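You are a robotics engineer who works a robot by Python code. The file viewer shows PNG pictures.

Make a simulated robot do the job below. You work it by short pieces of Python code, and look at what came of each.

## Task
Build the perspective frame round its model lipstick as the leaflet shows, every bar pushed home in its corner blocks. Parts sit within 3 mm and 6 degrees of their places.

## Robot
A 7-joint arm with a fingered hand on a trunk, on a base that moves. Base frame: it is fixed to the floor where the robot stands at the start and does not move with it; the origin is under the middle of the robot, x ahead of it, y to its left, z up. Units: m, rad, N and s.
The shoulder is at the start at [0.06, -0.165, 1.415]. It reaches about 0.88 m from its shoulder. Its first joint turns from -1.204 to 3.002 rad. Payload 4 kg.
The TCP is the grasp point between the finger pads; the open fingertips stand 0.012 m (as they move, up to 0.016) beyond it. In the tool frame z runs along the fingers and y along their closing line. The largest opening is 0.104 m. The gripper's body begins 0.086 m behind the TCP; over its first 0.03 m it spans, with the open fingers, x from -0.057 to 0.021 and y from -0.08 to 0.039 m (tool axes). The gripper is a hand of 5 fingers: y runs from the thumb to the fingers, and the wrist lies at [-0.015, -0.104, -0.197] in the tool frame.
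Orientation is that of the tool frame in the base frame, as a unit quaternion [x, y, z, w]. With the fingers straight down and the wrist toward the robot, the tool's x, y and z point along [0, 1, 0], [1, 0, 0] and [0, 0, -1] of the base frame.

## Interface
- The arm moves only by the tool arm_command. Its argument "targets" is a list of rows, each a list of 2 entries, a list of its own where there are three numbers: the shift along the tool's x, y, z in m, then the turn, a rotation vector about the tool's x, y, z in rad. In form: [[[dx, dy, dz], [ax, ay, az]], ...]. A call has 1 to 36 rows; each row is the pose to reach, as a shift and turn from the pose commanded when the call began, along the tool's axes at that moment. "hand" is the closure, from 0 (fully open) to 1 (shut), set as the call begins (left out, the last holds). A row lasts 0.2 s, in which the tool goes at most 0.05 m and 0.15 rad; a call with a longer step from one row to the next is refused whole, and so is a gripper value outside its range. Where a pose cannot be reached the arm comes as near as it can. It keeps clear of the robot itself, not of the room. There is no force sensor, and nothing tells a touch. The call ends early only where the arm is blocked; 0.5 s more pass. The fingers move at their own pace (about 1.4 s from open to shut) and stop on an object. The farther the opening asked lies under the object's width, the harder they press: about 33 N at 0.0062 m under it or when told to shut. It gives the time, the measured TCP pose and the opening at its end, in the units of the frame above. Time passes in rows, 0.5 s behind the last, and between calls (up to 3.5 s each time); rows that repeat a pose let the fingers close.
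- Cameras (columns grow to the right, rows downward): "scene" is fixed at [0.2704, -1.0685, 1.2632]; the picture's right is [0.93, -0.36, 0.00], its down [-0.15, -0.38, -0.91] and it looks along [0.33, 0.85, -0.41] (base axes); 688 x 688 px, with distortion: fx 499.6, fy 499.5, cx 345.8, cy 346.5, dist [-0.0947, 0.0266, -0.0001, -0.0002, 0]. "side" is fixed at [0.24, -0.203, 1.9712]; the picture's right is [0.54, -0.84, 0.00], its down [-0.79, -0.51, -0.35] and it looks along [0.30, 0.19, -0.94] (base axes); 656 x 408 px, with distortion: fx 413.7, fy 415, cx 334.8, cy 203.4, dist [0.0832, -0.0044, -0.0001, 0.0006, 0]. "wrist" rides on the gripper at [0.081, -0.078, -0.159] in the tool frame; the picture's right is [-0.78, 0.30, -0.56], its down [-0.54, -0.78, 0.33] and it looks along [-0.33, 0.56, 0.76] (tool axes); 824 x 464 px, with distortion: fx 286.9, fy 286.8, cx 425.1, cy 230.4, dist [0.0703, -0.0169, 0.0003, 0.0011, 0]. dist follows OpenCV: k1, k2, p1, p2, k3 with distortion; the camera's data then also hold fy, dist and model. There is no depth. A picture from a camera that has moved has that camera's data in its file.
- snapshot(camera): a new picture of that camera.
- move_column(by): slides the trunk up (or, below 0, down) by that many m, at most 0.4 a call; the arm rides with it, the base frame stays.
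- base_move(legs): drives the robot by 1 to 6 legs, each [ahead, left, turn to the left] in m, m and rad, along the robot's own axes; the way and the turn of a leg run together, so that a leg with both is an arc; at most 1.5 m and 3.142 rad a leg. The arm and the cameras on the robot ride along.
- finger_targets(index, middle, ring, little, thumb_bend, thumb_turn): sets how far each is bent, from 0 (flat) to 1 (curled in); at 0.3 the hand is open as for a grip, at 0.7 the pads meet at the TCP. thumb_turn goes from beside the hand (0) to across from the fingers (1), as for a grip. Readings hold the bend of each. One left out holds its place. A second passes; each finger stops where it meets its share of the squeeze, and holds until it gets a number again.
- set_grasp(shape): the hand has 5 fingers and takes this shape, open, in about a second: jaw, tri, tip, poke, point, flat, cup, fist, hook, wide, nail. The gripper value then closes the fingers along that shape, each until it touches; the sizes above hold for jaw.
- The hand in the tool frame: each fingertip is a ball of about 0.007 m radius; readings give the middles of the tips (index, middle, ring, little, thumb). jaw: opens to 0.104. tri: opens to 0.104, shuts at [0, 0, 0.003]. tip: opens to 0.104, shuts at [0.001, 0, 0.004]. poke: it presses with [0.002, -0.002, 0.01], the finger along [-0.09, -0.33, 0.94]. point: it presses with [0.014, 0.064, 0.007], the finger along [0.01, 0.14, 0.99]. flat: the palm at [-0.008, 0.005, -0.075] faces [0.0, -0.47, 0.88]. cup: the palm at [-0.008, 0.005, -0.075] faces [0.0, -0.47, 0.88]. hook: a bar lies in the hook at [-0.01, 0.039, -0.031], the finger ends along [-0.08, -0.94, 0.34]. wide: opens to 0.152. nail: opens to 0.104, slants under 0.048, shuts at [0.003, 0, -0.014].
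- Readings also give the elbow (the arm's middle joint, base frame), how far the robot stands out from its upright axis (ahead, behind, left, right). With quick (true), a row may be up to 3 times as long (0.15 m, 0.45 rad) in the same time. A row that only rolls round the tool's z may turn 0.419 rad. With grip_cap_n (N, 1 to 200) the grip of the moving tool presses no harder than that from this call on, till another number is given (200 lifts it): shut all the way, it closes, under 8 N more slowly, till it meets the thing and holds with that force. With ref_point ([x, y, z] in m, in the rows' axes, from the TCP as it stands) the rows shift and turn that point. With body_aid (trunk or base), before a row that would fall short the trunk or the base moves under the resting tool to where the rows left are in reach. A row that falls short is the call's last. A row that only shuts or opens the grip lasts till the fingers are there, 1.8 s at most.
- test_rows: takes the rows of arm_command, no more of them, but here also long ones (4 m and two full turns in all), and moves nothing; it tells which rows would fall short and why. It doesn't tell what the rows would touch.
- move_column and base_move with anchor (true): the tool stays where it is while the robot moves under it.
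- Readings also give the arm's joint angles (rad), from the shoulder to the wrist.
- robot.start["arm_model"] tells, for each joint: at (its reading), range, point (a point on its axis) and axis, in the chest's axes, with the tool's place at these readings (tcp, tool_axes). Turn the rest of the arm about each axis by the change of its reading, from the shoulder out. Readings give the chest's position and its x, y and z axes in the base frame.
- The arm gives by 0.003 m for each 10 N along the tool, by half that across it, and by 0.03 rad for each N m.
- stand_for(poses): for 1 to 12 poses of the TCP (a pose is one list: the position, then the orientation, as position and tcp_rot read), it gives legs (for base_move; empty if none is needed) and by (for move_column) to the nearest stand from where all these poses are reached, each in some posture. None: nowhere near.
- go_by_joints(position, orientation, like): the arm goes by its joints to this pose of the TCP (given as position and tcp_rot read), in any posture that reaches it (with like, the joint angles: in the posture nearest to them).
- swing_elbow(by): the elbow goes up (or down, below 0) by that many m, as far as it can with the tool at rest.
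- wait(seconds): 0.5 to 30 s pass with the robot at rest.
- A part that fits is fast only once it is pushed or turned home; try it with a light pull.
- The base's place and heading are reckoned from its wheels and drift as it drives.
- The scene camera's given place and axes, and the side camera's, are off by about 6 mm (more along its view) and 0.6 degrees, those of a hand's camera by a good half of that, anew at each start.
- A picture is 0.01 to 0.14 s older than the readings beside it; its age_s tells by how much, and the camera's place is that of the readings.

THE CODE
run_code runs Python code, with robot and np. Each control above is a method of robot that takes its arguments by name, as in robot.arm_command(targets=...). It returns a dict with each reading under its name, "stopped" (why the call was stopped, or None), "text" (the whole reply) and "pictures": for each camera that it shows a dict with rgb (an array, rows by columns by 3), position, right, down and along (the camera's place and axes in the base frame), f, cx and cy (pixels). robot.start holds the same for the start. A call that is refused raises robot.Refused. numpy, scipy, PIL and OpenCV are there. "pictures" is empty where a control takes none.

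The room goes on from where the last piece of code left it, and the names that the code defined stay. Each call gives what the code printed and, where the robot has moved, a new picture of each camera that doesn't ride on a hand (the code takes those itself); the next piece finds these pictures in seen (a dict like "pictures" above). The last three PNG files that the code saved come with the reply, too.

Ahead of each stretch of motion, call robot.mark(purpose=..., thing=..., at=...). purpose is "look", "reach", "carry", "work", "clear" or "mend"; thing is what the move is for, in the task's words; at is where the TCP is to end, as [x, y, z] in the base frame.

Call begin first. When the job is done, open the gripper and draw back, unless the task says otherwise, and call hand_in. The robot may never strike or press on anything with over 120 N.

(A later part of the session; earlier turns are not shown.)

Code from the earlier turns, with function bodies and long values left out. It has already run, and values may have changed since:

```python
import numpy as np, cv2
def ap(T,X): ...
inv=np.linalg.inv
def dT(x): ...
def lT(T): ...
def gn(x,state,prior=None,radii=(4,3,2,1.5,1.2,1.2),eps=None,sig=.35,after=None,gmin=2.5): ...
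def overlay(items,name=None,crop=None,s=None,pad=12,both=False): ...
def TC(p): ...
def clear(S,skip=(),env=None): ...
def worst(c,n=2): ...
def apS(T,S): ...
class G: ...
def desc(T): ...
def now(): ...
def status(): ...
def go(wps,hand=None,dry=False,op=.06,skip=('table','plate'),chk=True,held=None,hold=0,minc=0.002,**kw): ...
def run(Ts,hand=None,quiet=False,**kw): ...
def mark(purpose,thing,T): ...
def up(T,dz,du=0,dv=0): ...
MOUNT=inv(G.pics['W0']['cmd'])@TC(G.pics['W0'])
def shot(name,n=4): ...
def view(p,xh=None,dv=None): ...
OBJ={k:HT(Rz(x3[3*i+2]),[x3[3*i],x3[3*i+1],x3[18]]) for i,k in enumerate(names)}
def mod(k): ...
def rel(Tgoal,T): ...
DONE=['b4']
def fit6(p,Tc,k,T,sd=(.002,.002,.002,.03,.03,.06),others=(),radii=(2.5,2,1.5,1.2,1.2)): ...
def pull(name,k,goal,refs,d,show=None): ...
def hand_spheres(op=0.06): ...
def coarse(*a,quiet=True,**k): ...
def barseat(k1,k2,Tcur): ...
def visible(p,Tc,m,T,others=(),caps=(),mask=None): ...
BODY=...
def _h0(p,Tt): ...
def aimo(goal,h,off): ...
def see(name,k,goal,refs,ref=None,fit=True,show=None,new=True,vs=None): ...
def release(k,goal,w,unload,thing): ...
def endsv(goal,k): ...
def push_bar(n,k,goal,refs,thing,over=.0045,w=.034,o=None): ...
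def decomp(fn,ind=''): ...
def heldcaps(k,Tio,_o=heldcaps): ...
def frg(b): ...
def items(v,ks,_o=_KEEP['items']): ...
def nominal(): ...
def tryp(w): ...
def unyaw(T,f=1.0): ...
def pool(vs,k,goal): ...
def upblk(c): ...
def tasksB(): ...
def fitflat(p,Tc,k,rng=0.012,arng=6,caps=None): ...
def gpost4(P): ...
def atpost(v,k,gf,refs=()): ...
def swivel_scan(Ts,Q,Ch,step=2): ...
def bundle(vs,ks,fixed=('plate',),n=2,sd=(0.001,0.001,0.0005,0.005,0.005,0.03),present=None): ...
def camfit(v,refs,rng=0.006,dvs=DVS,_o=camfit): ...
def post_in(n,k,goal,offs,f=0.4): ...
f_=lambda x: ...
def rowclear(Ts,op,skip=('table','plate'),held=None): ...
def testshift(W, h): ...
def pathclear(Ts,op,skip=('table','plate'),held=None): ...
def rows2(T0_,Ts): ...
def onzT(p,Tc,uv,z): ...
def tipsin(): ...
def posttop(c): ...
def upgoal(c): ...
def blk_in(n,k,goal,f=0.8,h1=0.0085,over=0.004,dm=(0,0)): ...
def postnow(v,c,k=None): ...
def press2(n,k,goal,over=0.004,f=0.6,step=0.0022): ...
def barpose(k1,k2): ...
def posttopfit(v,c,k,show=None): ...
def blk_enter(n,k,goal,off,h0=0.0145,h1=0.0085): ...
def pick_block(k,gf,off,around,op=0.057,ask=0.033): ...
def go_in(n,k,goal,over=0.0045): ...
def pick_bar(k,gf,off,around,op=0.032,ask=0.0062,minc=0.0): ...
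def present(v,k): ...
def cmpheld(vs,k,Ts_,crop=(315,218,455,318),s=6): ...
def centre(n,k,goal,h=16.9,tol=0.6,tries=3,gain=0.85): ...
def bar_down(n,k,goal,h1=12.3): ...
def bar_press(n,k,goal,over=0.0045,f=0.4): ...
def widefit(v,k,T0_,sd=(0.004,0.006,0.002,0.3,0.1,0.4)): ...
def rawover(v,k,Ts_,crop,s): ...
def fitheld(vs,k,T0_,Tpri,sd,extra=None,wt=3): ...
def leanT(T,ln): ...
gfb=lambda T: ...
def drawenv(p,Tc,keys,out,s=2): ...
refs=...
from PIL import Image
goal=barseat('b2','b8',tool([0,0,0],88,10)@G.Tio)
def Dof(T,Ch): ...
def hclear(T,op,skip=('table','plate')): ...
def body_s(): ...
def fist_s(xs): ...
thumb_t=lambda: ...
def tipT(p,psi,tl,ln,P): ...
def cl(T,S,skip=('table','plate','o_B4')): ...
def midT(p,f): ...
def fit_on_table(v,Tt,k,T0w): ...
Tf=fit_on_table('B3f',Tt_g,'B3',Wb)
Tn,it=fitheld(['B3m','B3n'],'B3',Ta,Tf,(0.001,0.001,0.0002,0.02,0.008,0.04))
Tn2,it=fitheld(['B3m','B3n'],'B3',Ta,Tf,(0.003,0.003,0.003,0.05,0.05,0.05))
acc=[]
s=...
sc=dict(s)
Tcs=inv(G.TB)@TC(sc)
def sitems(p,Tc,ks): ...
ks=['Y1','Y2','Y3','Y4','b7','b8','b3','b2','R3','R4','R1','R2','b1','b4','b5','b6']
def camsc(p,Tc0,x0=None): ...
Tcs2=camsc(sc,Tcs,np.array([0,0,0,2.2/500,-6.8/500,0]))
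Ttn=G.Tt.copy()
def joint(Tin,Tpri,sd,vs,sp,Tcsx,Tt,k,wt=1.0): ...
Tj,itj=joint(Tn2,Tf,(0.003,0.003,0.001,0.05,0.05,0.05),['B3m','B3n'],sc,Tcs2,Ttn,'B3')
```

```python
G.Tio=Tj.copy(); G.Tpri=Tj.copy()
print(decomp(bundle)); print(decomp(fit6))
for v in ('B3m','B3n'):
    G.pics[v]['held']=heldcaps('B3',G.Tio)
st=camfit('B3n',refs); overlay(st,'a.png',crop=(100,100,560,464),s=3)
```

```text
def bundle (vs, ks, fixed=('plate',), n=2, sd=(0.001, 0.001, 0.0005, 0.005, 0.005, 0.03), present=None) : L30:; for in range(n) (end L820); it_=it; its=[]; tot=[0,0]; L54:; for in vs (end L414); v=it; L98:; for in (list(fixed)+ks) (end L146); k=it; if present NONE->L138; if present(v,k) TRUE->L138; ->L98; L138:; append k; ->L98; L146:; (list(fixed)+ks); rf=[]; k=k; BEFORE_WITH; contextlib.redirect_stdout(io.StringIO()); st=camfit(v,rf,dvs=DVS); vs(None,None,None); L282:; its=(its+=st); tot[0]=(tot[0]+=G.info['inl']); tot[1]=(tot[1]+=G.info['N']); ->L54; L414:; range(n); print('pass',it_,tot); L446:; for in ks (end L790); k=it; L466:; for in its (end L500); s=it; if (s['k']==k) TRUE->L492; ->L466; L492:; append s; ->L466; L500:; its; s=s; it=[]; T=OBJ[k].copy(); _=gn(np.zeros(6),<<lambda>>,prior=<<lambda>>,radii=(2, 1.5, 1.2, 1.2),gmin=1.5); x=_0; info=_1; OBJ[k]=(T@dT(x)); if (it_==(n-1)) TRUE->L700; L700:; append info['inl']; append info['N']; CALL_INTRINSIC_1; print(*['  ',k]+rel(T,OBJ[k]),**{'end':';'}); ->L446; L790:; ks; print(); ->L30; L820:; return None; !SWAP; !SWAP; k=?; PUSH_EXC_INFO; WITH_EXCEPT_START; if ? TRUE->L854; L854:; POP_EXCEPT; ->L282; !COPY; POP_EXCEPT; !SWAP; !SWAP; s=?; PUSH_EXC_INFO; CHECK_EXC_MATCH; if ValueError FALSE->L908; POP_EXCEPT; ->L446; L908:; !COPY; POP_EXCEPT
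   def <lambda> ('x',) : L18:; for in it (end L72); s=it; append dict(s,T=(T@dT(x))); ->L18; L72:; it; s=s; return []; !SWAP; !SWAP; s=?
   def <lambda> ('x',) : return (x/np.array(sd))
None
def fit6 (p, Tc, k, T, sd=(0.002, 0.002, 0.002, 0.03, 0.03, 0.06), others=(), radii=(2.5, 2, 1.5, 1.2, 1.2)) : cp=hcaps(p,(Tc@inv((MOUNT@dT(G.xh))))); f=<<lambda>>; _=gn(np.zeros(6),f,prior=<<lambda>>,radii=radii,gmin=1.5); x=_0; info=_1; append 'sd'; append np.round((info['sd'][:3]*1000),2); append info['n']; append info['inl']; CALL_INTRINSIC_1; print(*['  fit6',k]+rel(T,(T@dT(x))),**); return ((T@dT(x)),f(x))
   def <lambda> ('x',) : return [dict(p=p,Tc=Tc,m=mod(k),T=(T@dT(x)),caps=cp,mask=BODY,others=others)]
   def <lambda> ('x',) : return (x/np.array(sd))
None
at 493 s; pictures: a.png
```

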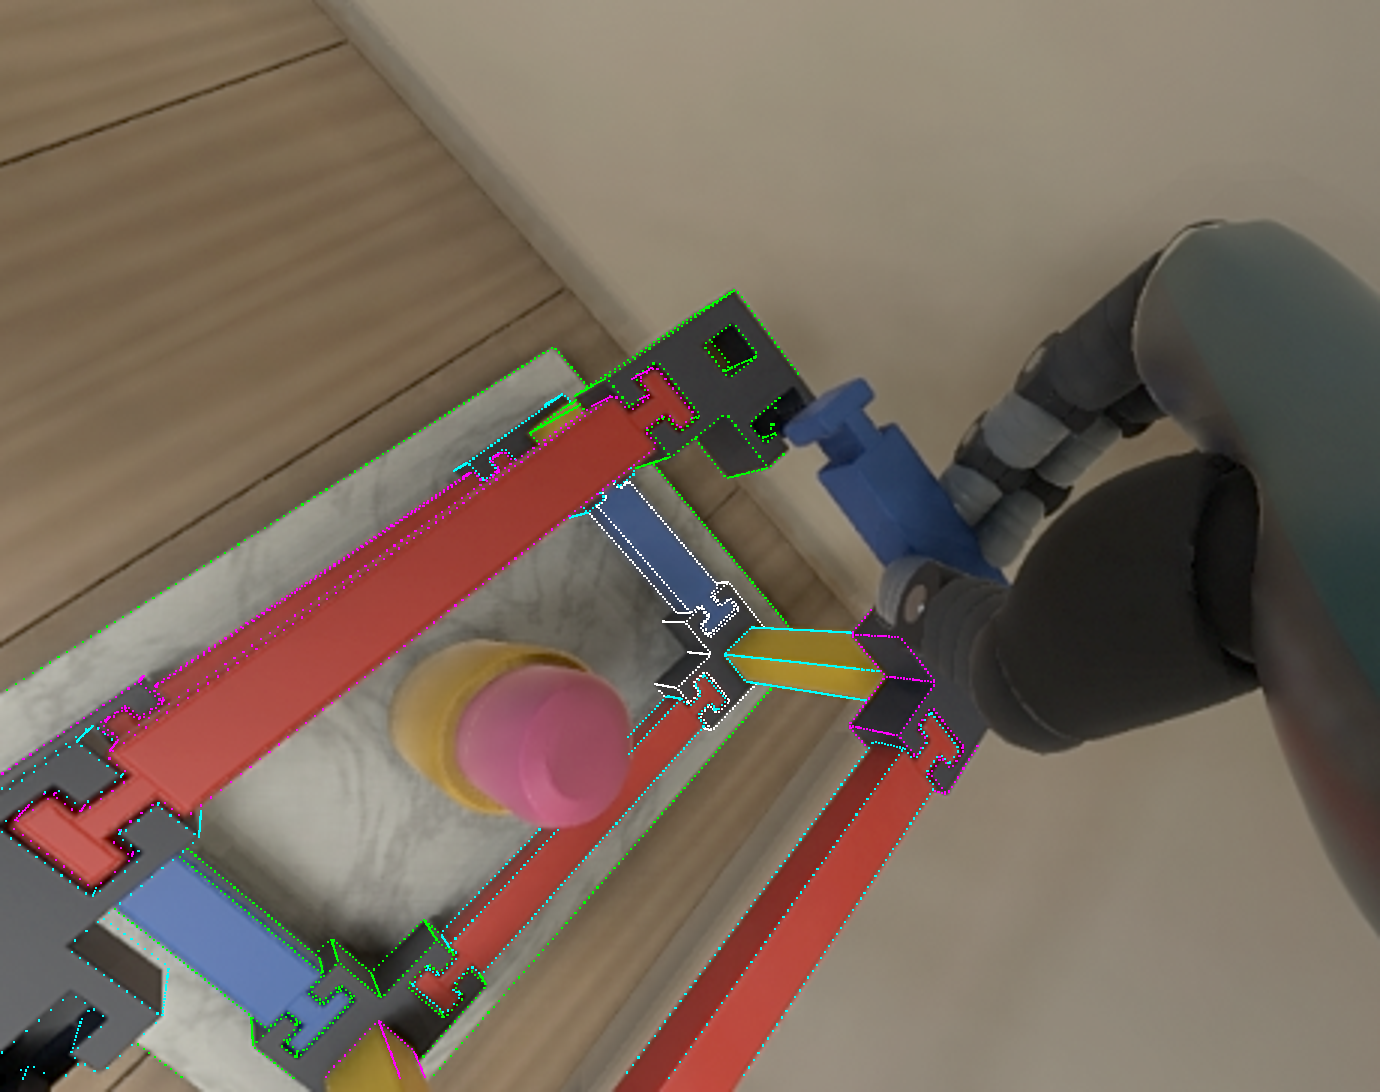

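```python
OB0={k:OBJ[k].copy() for k in OBJ}
bundle(['B3m','B3n'],['b2','b8','b7','b3','R3','R4'],fixed=('plate','b1','b4','b5','b6','R1','R2','B1','B2','Y1','Y2','Y3','Y4'),n=1,sd=(0.0007,0.0007,0.0003,0.004,0.004,0.015))
g0=goal.copy()
goal=barseat('b2','b8',G.Tt@G.Tio); print(rel(g0,goal),G.span)
G.sd=(0.001,0.001,0.00015,0.004,0.002,0.006)
see('B3n','B3',goal,refs,new=False)
print(desc(up(goal,0.0178)@inv(G.Tio)))
```

```text
pass 0 [4937, 7074]
   b2 [-0.1  -0.3   0.01] [ 0.27 -0.36  0.61] 499 654;   b8 [ 0.06 -0.03 -0.05] [ 0.12 -0.05  0.37] 112 173;   b7 [-0.15 -0.01  0.2 ] [-1.14  0.03  0.01] 481 683;   b3 [ 0.09  0.49 -0.07] [-0.45 -0.03  0.01] 216 314;   R3 [ 0.26  0.01 -0.59] [ 0.03  0.36 -0.33] 456 630;   R4 [ 0.24 -0.07 -0.11] [-0.06 -0.07 -0.36] 374 401;
(array([-0.02, -0.12,  0.03]), array([ 0.01,  0.15, -0.06])) 0.07849995340279158
  B3n part-goal [ -2.35 -15.59  55.61] [-1.23 -1.99 -1.67] | tool-cmd [-2.43 -1.78 -2.62] | inhand [-0.  0.  0.] [-0.  0.  0.] 116/170
    ends near [ -2.3 -14.5  54.2] far [ -2.4 -16.7  57. ]
[ 0.4727 -0.0604  0.9748] psi 108.1 tilt 7.1 lean 3.5
at 493 s; pictures: none, as the robot has not moved
```

```python
A=aimo(goal,0.0225,[-2.1,-2.2,-2.4])
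mark('carry','blue bar',up(A,-0.0225))
go([(up(A,0.014,0,-0.001),0.01,0.5),(A,0,0.2)],op=0.012,skip=('table','plate'),hold=1,minc=0.003)
G.crop=(290,150,500,340); G.cs=4
see('B3p','B3',goal,refs,show='a.png')
```

```text
rows 5 hand [('wallL', 0.018), ('o_b2y', 0.021), ('o_b8', 0.023)] arm [('wallB', 0.069)] marg 0.42 D 0.63..0.634 q2max 0.78 q6max -1.55 qend [ 1.2  0.7 -0.4  0.7  1.2 -1.5 -1.2]
t494.2 [ 0.4749 -0.0587  0.982 ] psi 107.8 tilt 7.1 lean 3.5 | err mm [ 0.  -0.5  0.1] deg [-0.03  0.04 -0.36] | w 0.0099 q [ 1.18  0.75 -0.37  0.71  1.16 -1.55 -1.22] elb [ 0.23 -0.33  1.11] zc 1.190 
  B3p part-goal [ 0.38  0.99 22.71] [-0.1  -0.02 -0.15] | tool-cmd [-1.71 -1.22 -2.19] | inhand [-0.   0.1 -0. ] [-0.  0.  0.] 114/170
    ends near [ 0.4  1.1 22.7] far [ 0.4  0.9 22.7]
at 494 s; pictures: scene, side, a.png
```

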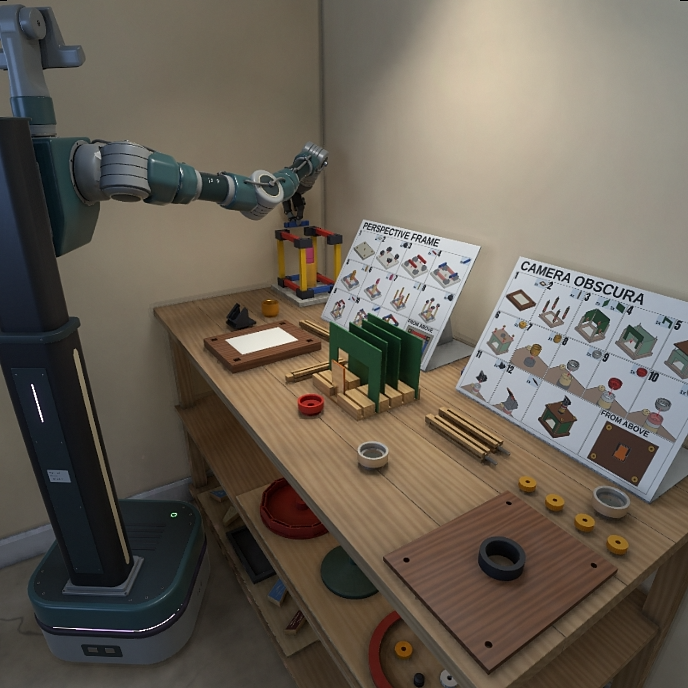

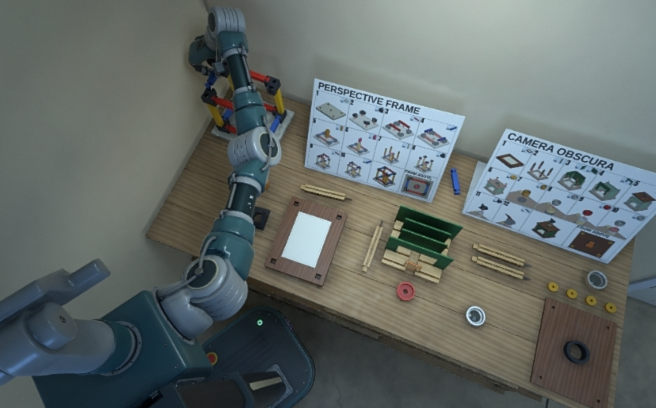

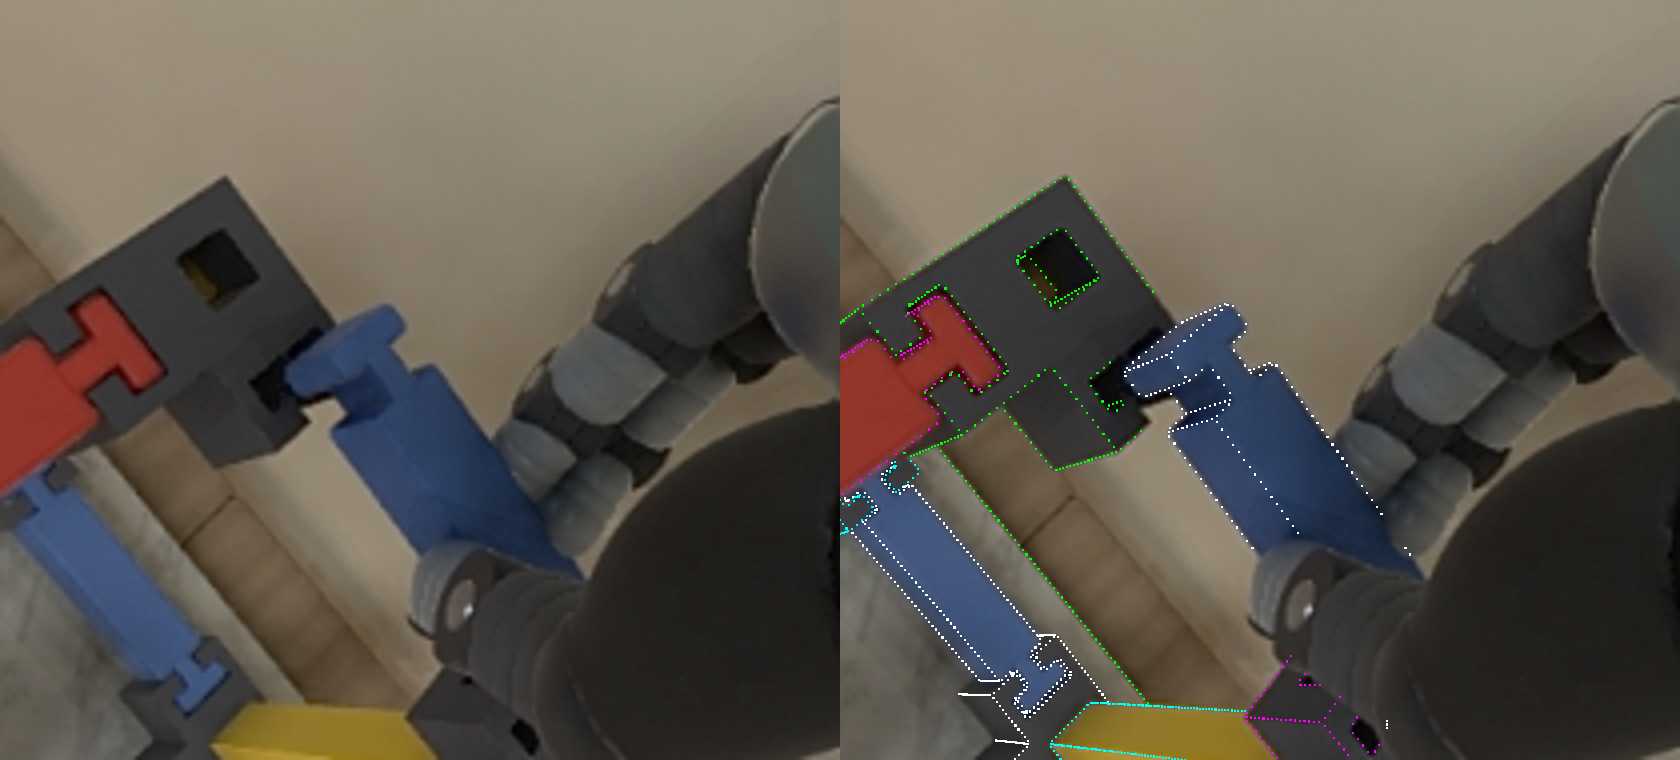

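```python
A=up(now(),-0.0053,-0.0003,-0.0008)
run([up(A,.003),up(A,.001),A,A],quiet=True)
see('B3q','B3',goal,refs,show='a.png'); status()
def scshot(n=4):
    ps=[robot.snapshot(camera='scene')['pictures']['scene'] for i in range(n)]
    p=dict(ps[-1]); p['rgb']=np.clip(np.mean([q['rgb'].astype(float) for q in ps],0)+0.5,0,255).astype('uint8'); return p
```

```text
B3q part-goal [ 0.38  0.71 17.38] [-0.06 -0.04 -0.15] | tool-cmd [-1.41 -0.7  -2.22] | inhand [-0.   0.1 -0. ] [-0.  0.  0.] 124/170
    ends near [ 0.4  0.8 17.4] far [ 0.4  0.6 17.4]
t495.2 [ 0.4741 -0.0599  0.9772] psi 107.8 tilt 7.1 lean 3.5 | err mm [-0.5 -0.9  0.6] deg [-0.03  0.04 -0.36] | w 0.0099 q [ 1.17  0.75 -0.37  0.71  1.16 -1.54 -1.22] elb [ 0.23 -0.33  1.11] zc 1.190
at 495 s; pictures: scene, side, a.png
```

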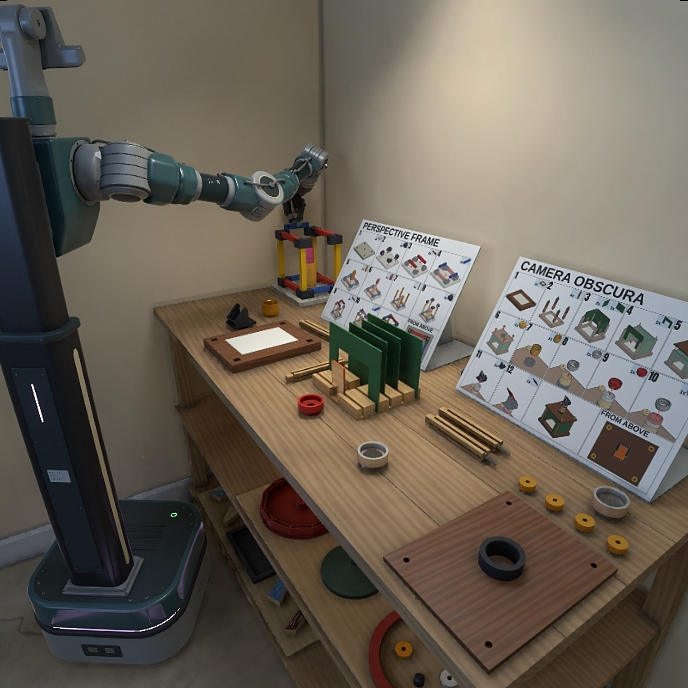

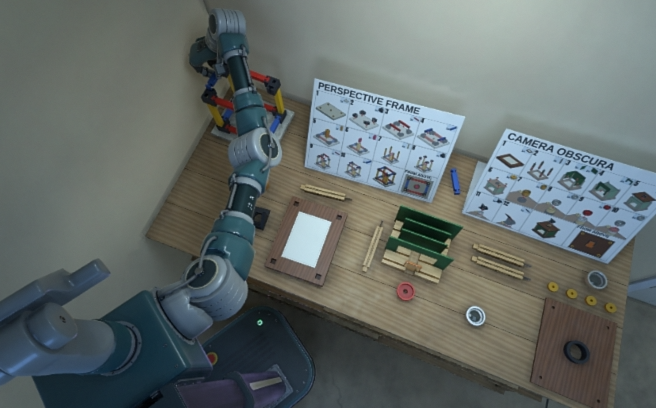

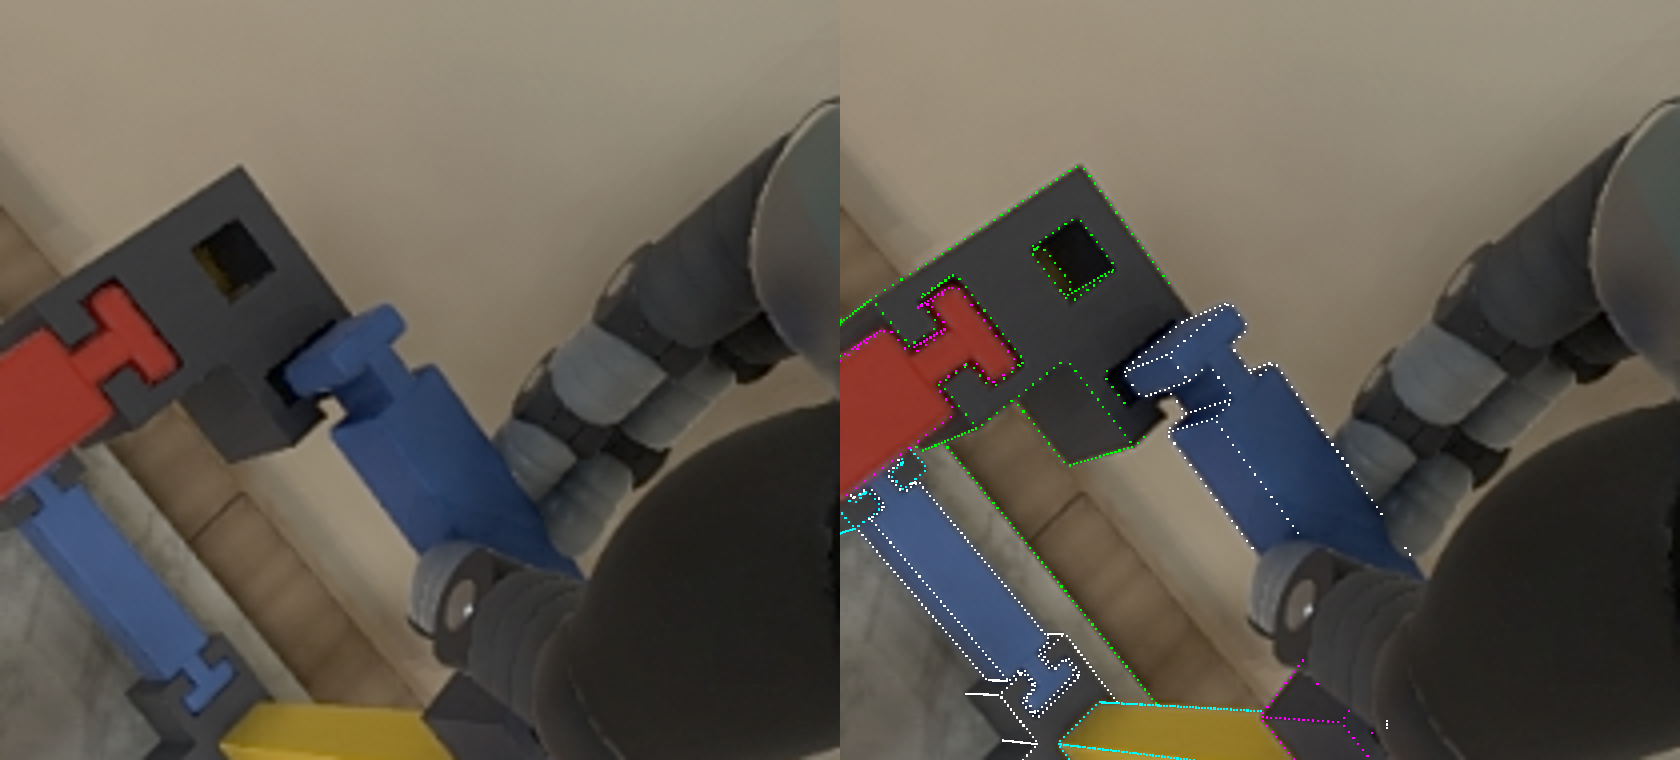

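```python
def bar_down2(n,k,goal,du=0,dv=0,h1=12.3):
    tz=G.tc[2]; A=now(); dd=(G.off[0][2]-h1)/1000
    run([up(A,-dd*x,du,dv) for x in (0.12,0.4,0.72,1)],quiet=True)
    sd=G.sd; G.sd=(0.002,0.002,0.001,0.03,0.02,0.05)
    see(n,k,goal,refs,show='a.png'); status(); G.sd=sd
    E=endsv(goal,k)
    return E[:,2].max()<14.3 and G.tc[2]-tz<2.0
mark('work','blue bar',up(now(),-0.0174))
print(bar_down2('B3r','B3',goal,-0.0002,-0.0004))
```

```text
B3r part-goal [-0.72 -0.47 13.56] [ 0.42  0.12 -0.31] | tool-cmd [-2.31 -1.6  -0.81] | inhand [-0.   0.1  0.2] [-0.4 -0.1  0.1] 110/144
    ends near [-0.7 -0.3 13.7] far [-0.7 -0.7 13.5]
t496.9 [ 0.4743 -0.0597  0.9729] psi 107.9 tilt 7.1 lean 3.5 | err mm [ 0.  -0.3  1.4] deg [-0.04  0.05 -0.25] | w 0.0099 q [ 1.15  0.75 -0.36  0.73  1.16 -1.54 -1.21] elb [ 0.23 -0.33  1.1 ] zc 1.190 
True
at 497 s; pictures: scene, side, a.png
```

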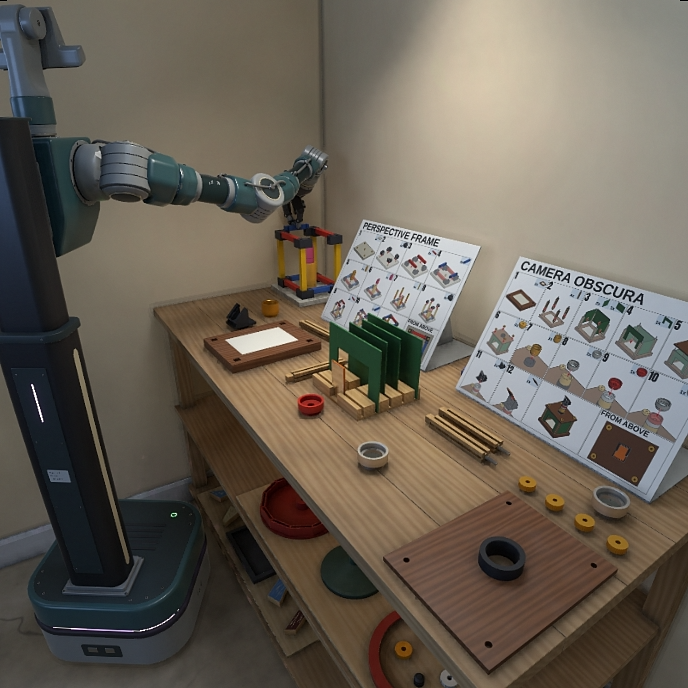

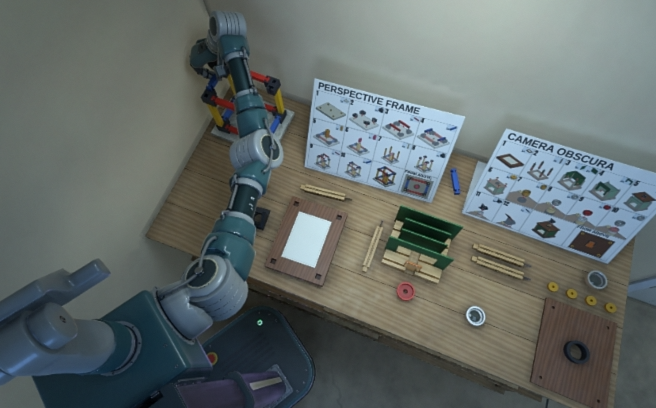

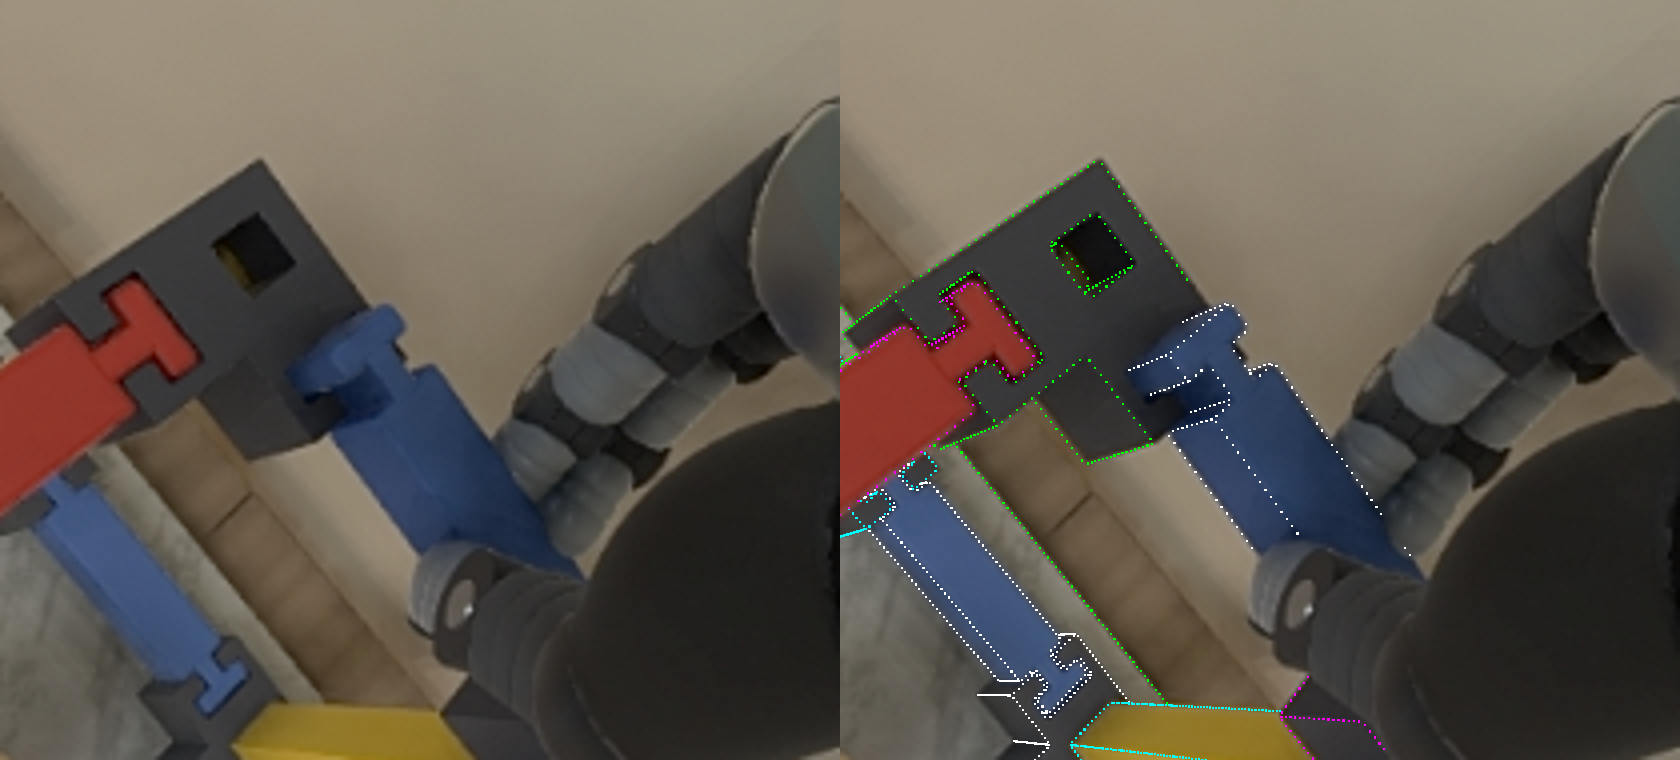

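```python
bar_press('B3s','B3',goal)
```

```text
B3s part-goal [-0.06 -0.21 -0.21] [ 0.07 -0.32 -0.71] | tool-cmd [-2.43 -1.81  3.67] | inhand [-0.5  0.3  0.4] [0.4 0.  0.5] 77/100
    ends near [-0.   0.3 -0.4] far [-0.1 -0.7  0. ]
t498.6 [ 0.4741 -0.0601  0.9593] psi 107.9 tilt 7.4 lean 3.4 | err mm [-0.5 -0.9  5.9] deg [ 0.2  -0.18 -0.2 ] | w 0.0099 q [ 1.13  0.74 -0.36  0.71  1.16 -1.51 -1.24] elb [ 0.23 -0.33  1.1 ] zc 1.190
at 499 s; pictures: scene, side, a.png
```

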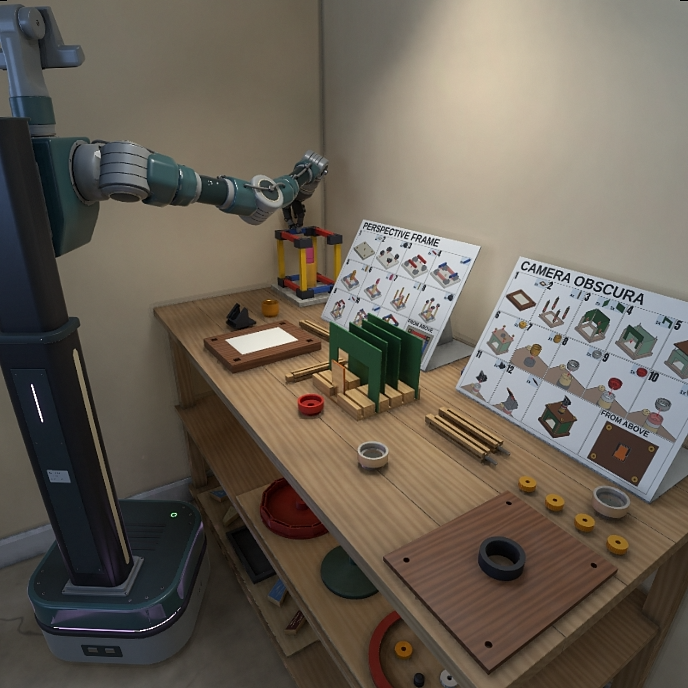

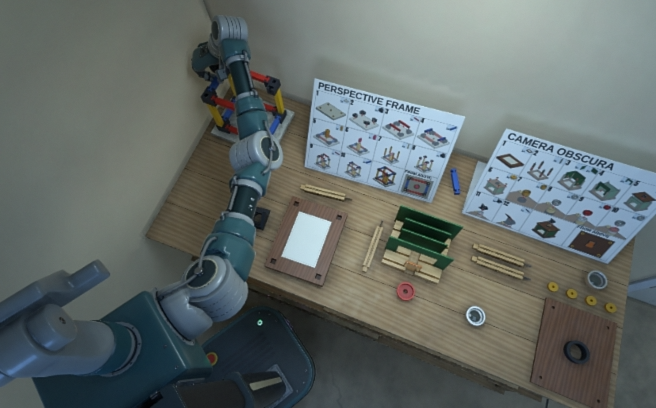

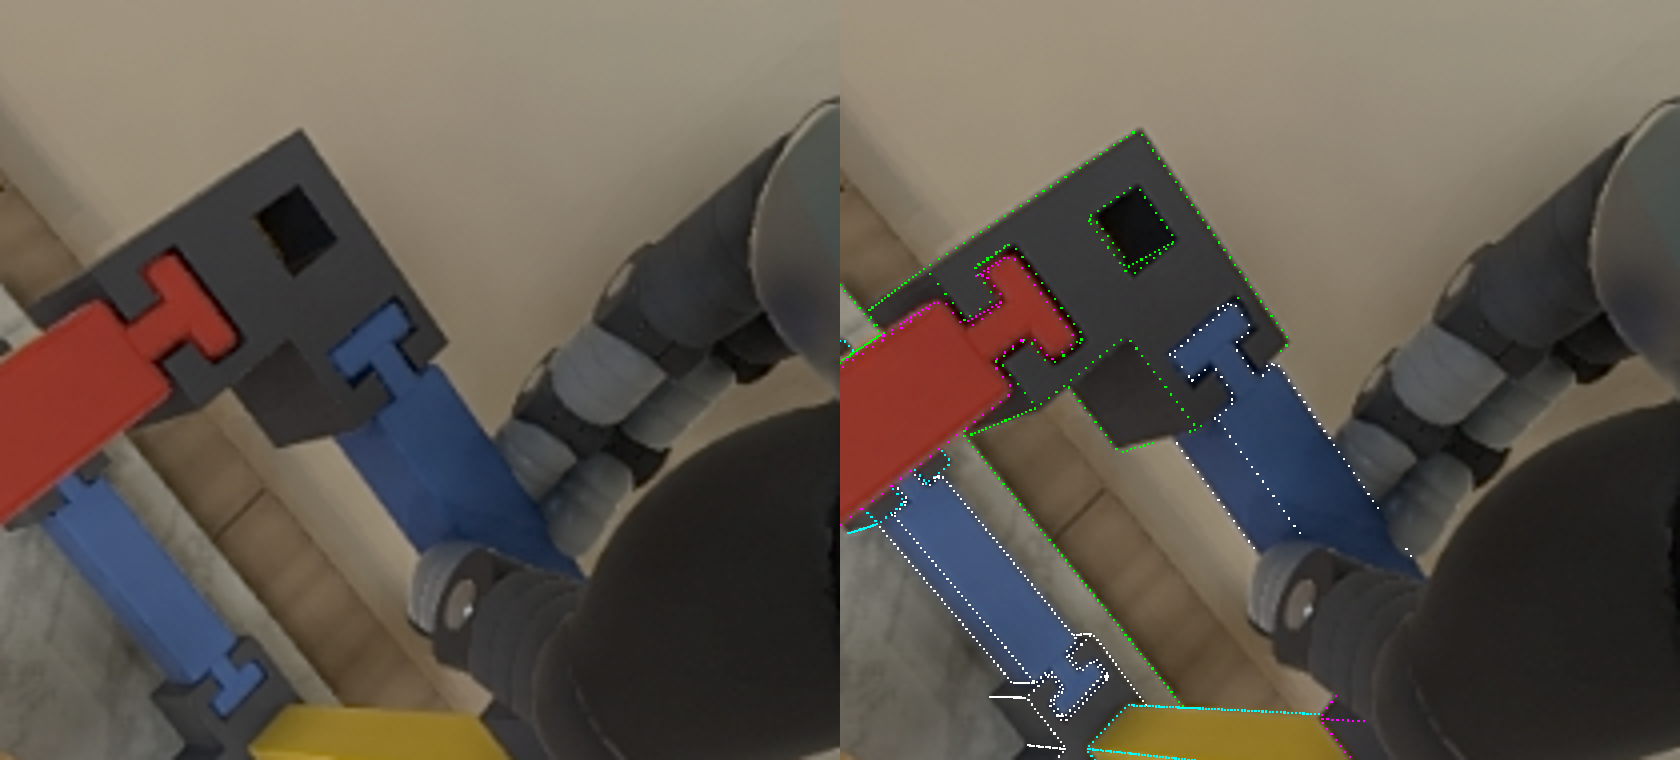

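```python
print(len(G.log)); print(G.log[-1] if len(str(G.log[-1]))<600 else str(G.log[-1])[:600])
print([k for k in G.pics.keys()])
import types
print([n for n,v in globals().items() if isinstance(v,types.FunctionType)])
```

```text
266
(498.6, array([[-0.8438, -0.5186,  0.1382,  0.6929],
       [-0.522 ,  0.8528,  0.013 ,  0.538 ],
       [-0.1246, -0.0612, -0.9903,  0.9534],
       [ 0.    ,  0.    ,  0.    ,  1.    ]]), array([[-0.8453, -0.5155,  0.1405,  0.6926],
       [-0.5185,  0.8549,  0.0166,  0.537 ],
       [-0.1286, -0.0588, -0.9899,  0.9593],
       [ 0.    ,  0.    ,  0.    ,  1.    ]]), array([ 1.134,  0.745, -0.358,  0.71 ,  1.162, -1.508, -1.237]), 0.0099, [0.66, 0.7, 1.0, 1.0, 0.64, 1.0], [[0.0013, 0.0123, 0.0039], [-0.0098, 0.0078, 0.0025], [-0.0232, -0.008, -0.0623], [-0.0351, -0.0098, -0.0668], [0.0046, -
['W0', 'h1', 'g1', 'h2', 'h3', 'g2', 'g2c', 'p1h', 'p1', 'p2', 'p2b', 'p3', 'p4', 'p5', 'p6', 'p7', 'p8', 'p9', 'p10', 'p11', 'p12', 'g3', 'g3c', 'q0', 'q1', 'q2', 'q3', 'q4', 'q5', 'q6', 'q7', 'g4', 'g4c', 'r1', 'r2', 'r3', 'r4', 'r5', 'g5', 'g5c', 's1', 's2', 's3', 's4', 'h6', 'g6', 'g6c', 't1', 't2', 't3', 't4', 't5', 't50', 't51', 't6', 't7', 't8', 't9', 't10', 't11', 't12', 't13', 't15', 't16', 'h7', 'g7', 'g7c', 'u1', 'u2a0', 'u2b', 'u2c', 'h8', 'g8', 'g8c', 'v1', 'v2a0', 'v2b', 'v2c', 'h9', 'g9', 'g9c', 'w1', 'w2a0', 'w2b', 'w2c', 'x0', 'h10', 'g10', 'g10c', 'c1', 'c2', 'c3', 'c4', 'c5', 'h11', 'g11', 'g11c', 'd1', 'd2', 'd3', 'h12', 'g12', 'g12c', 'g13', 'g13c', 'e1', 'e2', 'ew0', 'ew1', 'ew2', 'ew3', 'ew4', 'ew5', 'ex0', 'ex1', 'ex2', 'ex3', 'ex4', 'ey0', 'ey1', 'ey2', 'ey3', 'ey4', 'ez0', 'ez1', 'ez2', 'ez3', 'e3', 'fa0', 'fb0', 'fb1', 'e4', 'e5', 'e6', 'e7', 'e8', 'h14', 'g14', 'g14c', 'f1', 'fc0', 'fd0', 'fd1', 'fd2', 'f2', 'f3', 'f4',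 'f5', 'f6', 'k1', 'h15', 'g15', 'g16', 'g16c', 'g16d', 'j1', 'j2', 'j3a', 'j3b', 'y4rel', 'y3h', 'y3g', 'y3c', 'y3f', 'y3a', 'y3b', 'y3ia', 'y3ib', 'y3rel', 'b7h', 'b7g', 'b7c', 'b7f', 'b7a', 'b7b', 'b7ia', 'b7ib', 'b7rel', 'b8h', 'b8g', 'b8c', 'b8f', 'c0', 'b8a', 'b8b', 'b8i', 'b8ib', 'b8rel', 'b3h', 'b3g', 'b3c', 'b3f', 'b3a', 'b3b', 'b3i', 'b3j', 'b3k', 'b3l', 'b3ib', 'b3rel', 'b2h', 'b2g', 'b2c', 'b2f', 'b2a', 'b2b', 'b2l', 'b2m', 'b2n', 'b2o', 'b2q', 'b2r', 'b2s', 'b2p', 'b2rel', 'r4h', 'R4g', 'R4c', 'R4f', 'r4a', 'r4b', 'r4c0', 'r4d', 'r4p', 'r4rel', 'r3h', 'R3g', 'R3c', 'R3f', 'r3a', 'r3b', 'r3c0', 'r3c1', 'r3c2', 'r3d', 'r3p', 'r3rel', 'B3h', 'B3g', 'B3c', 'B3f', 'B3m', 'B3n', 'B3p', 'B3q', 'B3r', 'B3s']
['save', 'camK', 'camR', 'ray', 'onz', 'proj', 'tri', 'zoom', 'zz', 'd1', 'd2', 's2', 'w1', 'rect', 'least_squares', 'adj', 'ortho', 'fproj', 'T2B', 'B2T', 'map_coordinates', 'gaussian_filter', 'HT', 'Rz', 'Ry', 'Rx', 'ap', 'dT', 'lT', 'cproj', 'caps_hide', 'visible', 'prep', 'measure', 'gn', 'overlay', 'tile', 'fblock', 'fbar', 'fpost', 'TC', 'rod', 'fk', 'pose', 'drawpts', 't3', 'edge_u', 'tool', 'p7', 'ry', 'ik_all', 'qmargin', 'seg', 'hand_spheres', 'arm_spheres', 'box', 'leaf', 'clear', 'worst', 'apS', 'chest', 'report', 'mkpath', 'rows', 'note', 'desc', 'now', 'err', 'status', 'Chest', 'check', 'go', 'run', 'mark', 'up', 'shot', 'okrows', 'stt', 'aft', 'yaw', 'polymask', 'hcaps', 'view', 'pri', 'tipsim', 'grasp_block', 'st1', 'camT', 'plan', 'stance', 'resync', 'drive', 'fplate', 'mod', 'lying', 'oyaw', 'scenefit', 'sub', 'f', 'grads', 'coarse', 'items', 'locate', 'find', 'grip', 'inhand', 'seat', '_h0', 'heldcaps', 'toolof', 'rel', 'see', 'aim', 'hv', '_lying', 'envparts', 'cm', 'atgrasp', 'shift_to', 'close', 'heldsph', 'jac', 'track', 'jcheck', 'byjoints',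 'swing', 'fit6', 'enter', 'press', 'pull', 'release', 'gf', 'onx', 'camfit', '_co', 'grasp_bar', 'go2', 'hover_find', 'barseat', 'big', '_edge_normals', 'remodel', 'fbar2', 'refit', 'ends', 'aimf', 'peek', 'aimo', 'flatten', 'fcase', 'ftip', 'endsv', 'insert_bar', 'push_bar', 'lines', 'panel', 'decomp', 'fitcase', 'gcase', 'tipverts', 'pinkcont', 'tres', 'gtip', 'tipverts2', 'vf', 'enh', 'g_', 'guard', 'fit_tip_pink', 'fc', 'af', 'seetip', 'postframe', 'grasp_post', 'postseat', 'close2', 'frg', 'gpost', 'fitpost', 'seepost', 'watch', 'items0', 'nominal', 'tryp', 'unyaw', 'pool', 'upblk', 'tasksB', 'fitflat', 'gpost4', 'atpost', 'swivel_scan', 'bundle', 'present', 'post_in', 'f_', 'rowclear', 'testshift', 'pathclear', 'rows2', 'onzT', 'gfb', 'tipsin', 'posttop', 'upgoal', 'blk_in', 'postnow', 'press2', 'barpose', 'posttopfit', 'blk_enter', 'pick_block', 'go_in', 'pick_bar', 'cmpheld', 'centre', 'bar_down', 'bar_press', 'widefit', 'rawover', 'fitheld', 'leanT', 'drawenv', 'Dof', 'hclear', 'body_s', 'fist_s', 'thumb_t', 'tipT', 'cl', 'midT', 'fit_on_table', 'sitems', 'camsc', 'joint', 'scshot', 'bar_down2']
at 499 s; pictures: none, as the robot has not moved
```

```python
print(decomp(pull)); print(decomp(push_bar))
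for v in ['t8','t9','t10','t11','t12','t13','t15','t16','u2b','u2c','v2b','v2c','w2b','w2c','p9','p10','p11','p12','r4d','r4p','r4rel']:
    p=G.pics[v]; print(v,round(p['cmd'][2,3],4),round(p['meas'][2,3],4),round((p['meas'][2,3]-p['cmd'][2,3])*1000,1),p['w'])
```

```text
def pull (name, k, goal, refs, d, show=None) : A=now(); n=int(np.ceil((d/0.0025))); z0=G.off[0][2]; L210:; for in np.linspace(0,1,(n+1))[1:] (end L248); x=it; append up(A,(d*x)); ->L210; L248:; np.linspace(0,1,(n+1))[1:]; x=x; run(([]+[up(A,d)]),quiet=True); see(name,k,goal,refs,show=show); print(('  rose %.2f'%(G.off[0][2]-z0))); return (G.off[0][2]-z0); !SWAP; !SWAP; x=?
None
def push_bar (n, k, goal, refs, thing, over=0.0045, w=0.034, o=None) : A=now(); d=((G.off[0][2]/1000)+over); m=int(np.ceil((d/0.0026))); sd=G.sd; G.sd=(0.003, 0.005, 0.003, 0.08, 0.02, 0.2); L276:; for in np.linspace(0,1,(m+1))[1:] (end L316); x=it; append up(A,(-d*x)); ->L276; L316:; np.linspace(0,1,(m+1))[1:]; x=x; run([],quiet=True); see((n+'c'),k,goal,refs); E=endsv(goal,k); if (E[(:,2)].max()>1.0) FALSE->L484; print('  NOT home'); status(); return False; L484:; release(k,up(goal,-0.0003),w,(over-0.0008),thing); return True; !SWAP; !SWAP; x=?
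None
t8 0.8138 0.8129 -0.9 0.0092
t9 0.8003 0.8016 1.3 0.0093
t10 0.7941 0.802 7.9 0.0093
t11 0.8043 0.8036 -0.7 0.0094
t12 0.7873 0.7967 9.4 0.0094
t13 0.8011 0.8012 0.1 0.0087
t15 0.7956 0.7983 2.7 0.0088
t16 0.7991 0.7993 0.2 0.0291
u2b 0.815 0.8154 0.4 0.0101
u2c 0.7985 0.8022 3.7 0.0101
v2b 0.8151 0.8155 0.4 0.0107
v2c 0.7985 0.801 2.5 0.011
w2b 0.8141 0.8142 0.1 0.0104
w2c 0.7974 0.8018 4.4 0.0105
p9 0.7931 0.7943 1.2 0.0318
p10 0.7871 0.7928 5.7 0.0322
p11 0.7973 0.7974 0.1 0.0322
p12 0.795 0.7935 -1.5 0.053
r4d 0.9693 0.9718 2.5 0.0112
r4p 0.9518 0.9586 6.8 0.0111
r4rel 0.9555 0.9583 2.8 0.0306
at 499 s; pictures: none, as the robot has not moved
```

```python
print(worst(clear(apS(G.Tt,hand_spheres(0.034)),('table','plate')),4))
release('B3',up(goal,-0.0003),0.034,0.0042,'blue bar')
status()
p=shot('B3rel'); st=camfit('B3rel',refs); Tc=st[0]['Tc']
T_,it=fit6(p,Tc,'B3',OBJ['B3'],others=[(mod(j),OBJ[j]) for j in ('b2','b8')])
overlay(it,'a.png',crop=G.crop,s=4,both=True)
```

```text
[('o_b2y', 0.01), ('o_b8', 0.016), ('wallL', 0.021), ('o_b2', 0.025)]
t499.7 [ 0.4744 -0.0605  0.959 ] psi 107.8 tilt 7.2 lean 3.6 | err mm [-0.3 -1.3  1.4] deg [-0.03 -0.07 -0.36] | w 0.0305 q [ 1.13  0.74 -0.36  0.72  1.16 -1.51 -1.23] elb [ 0.23 -0.33  1.1 ] zc 1.191 
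  fit6 B3 [ 0.34 -0.16  0.33] [ 0.11 -0.38 -0.15] sd [0.2  0.52 0.79] 117 103
at 500 s; pictures: scene, side, a.png
```

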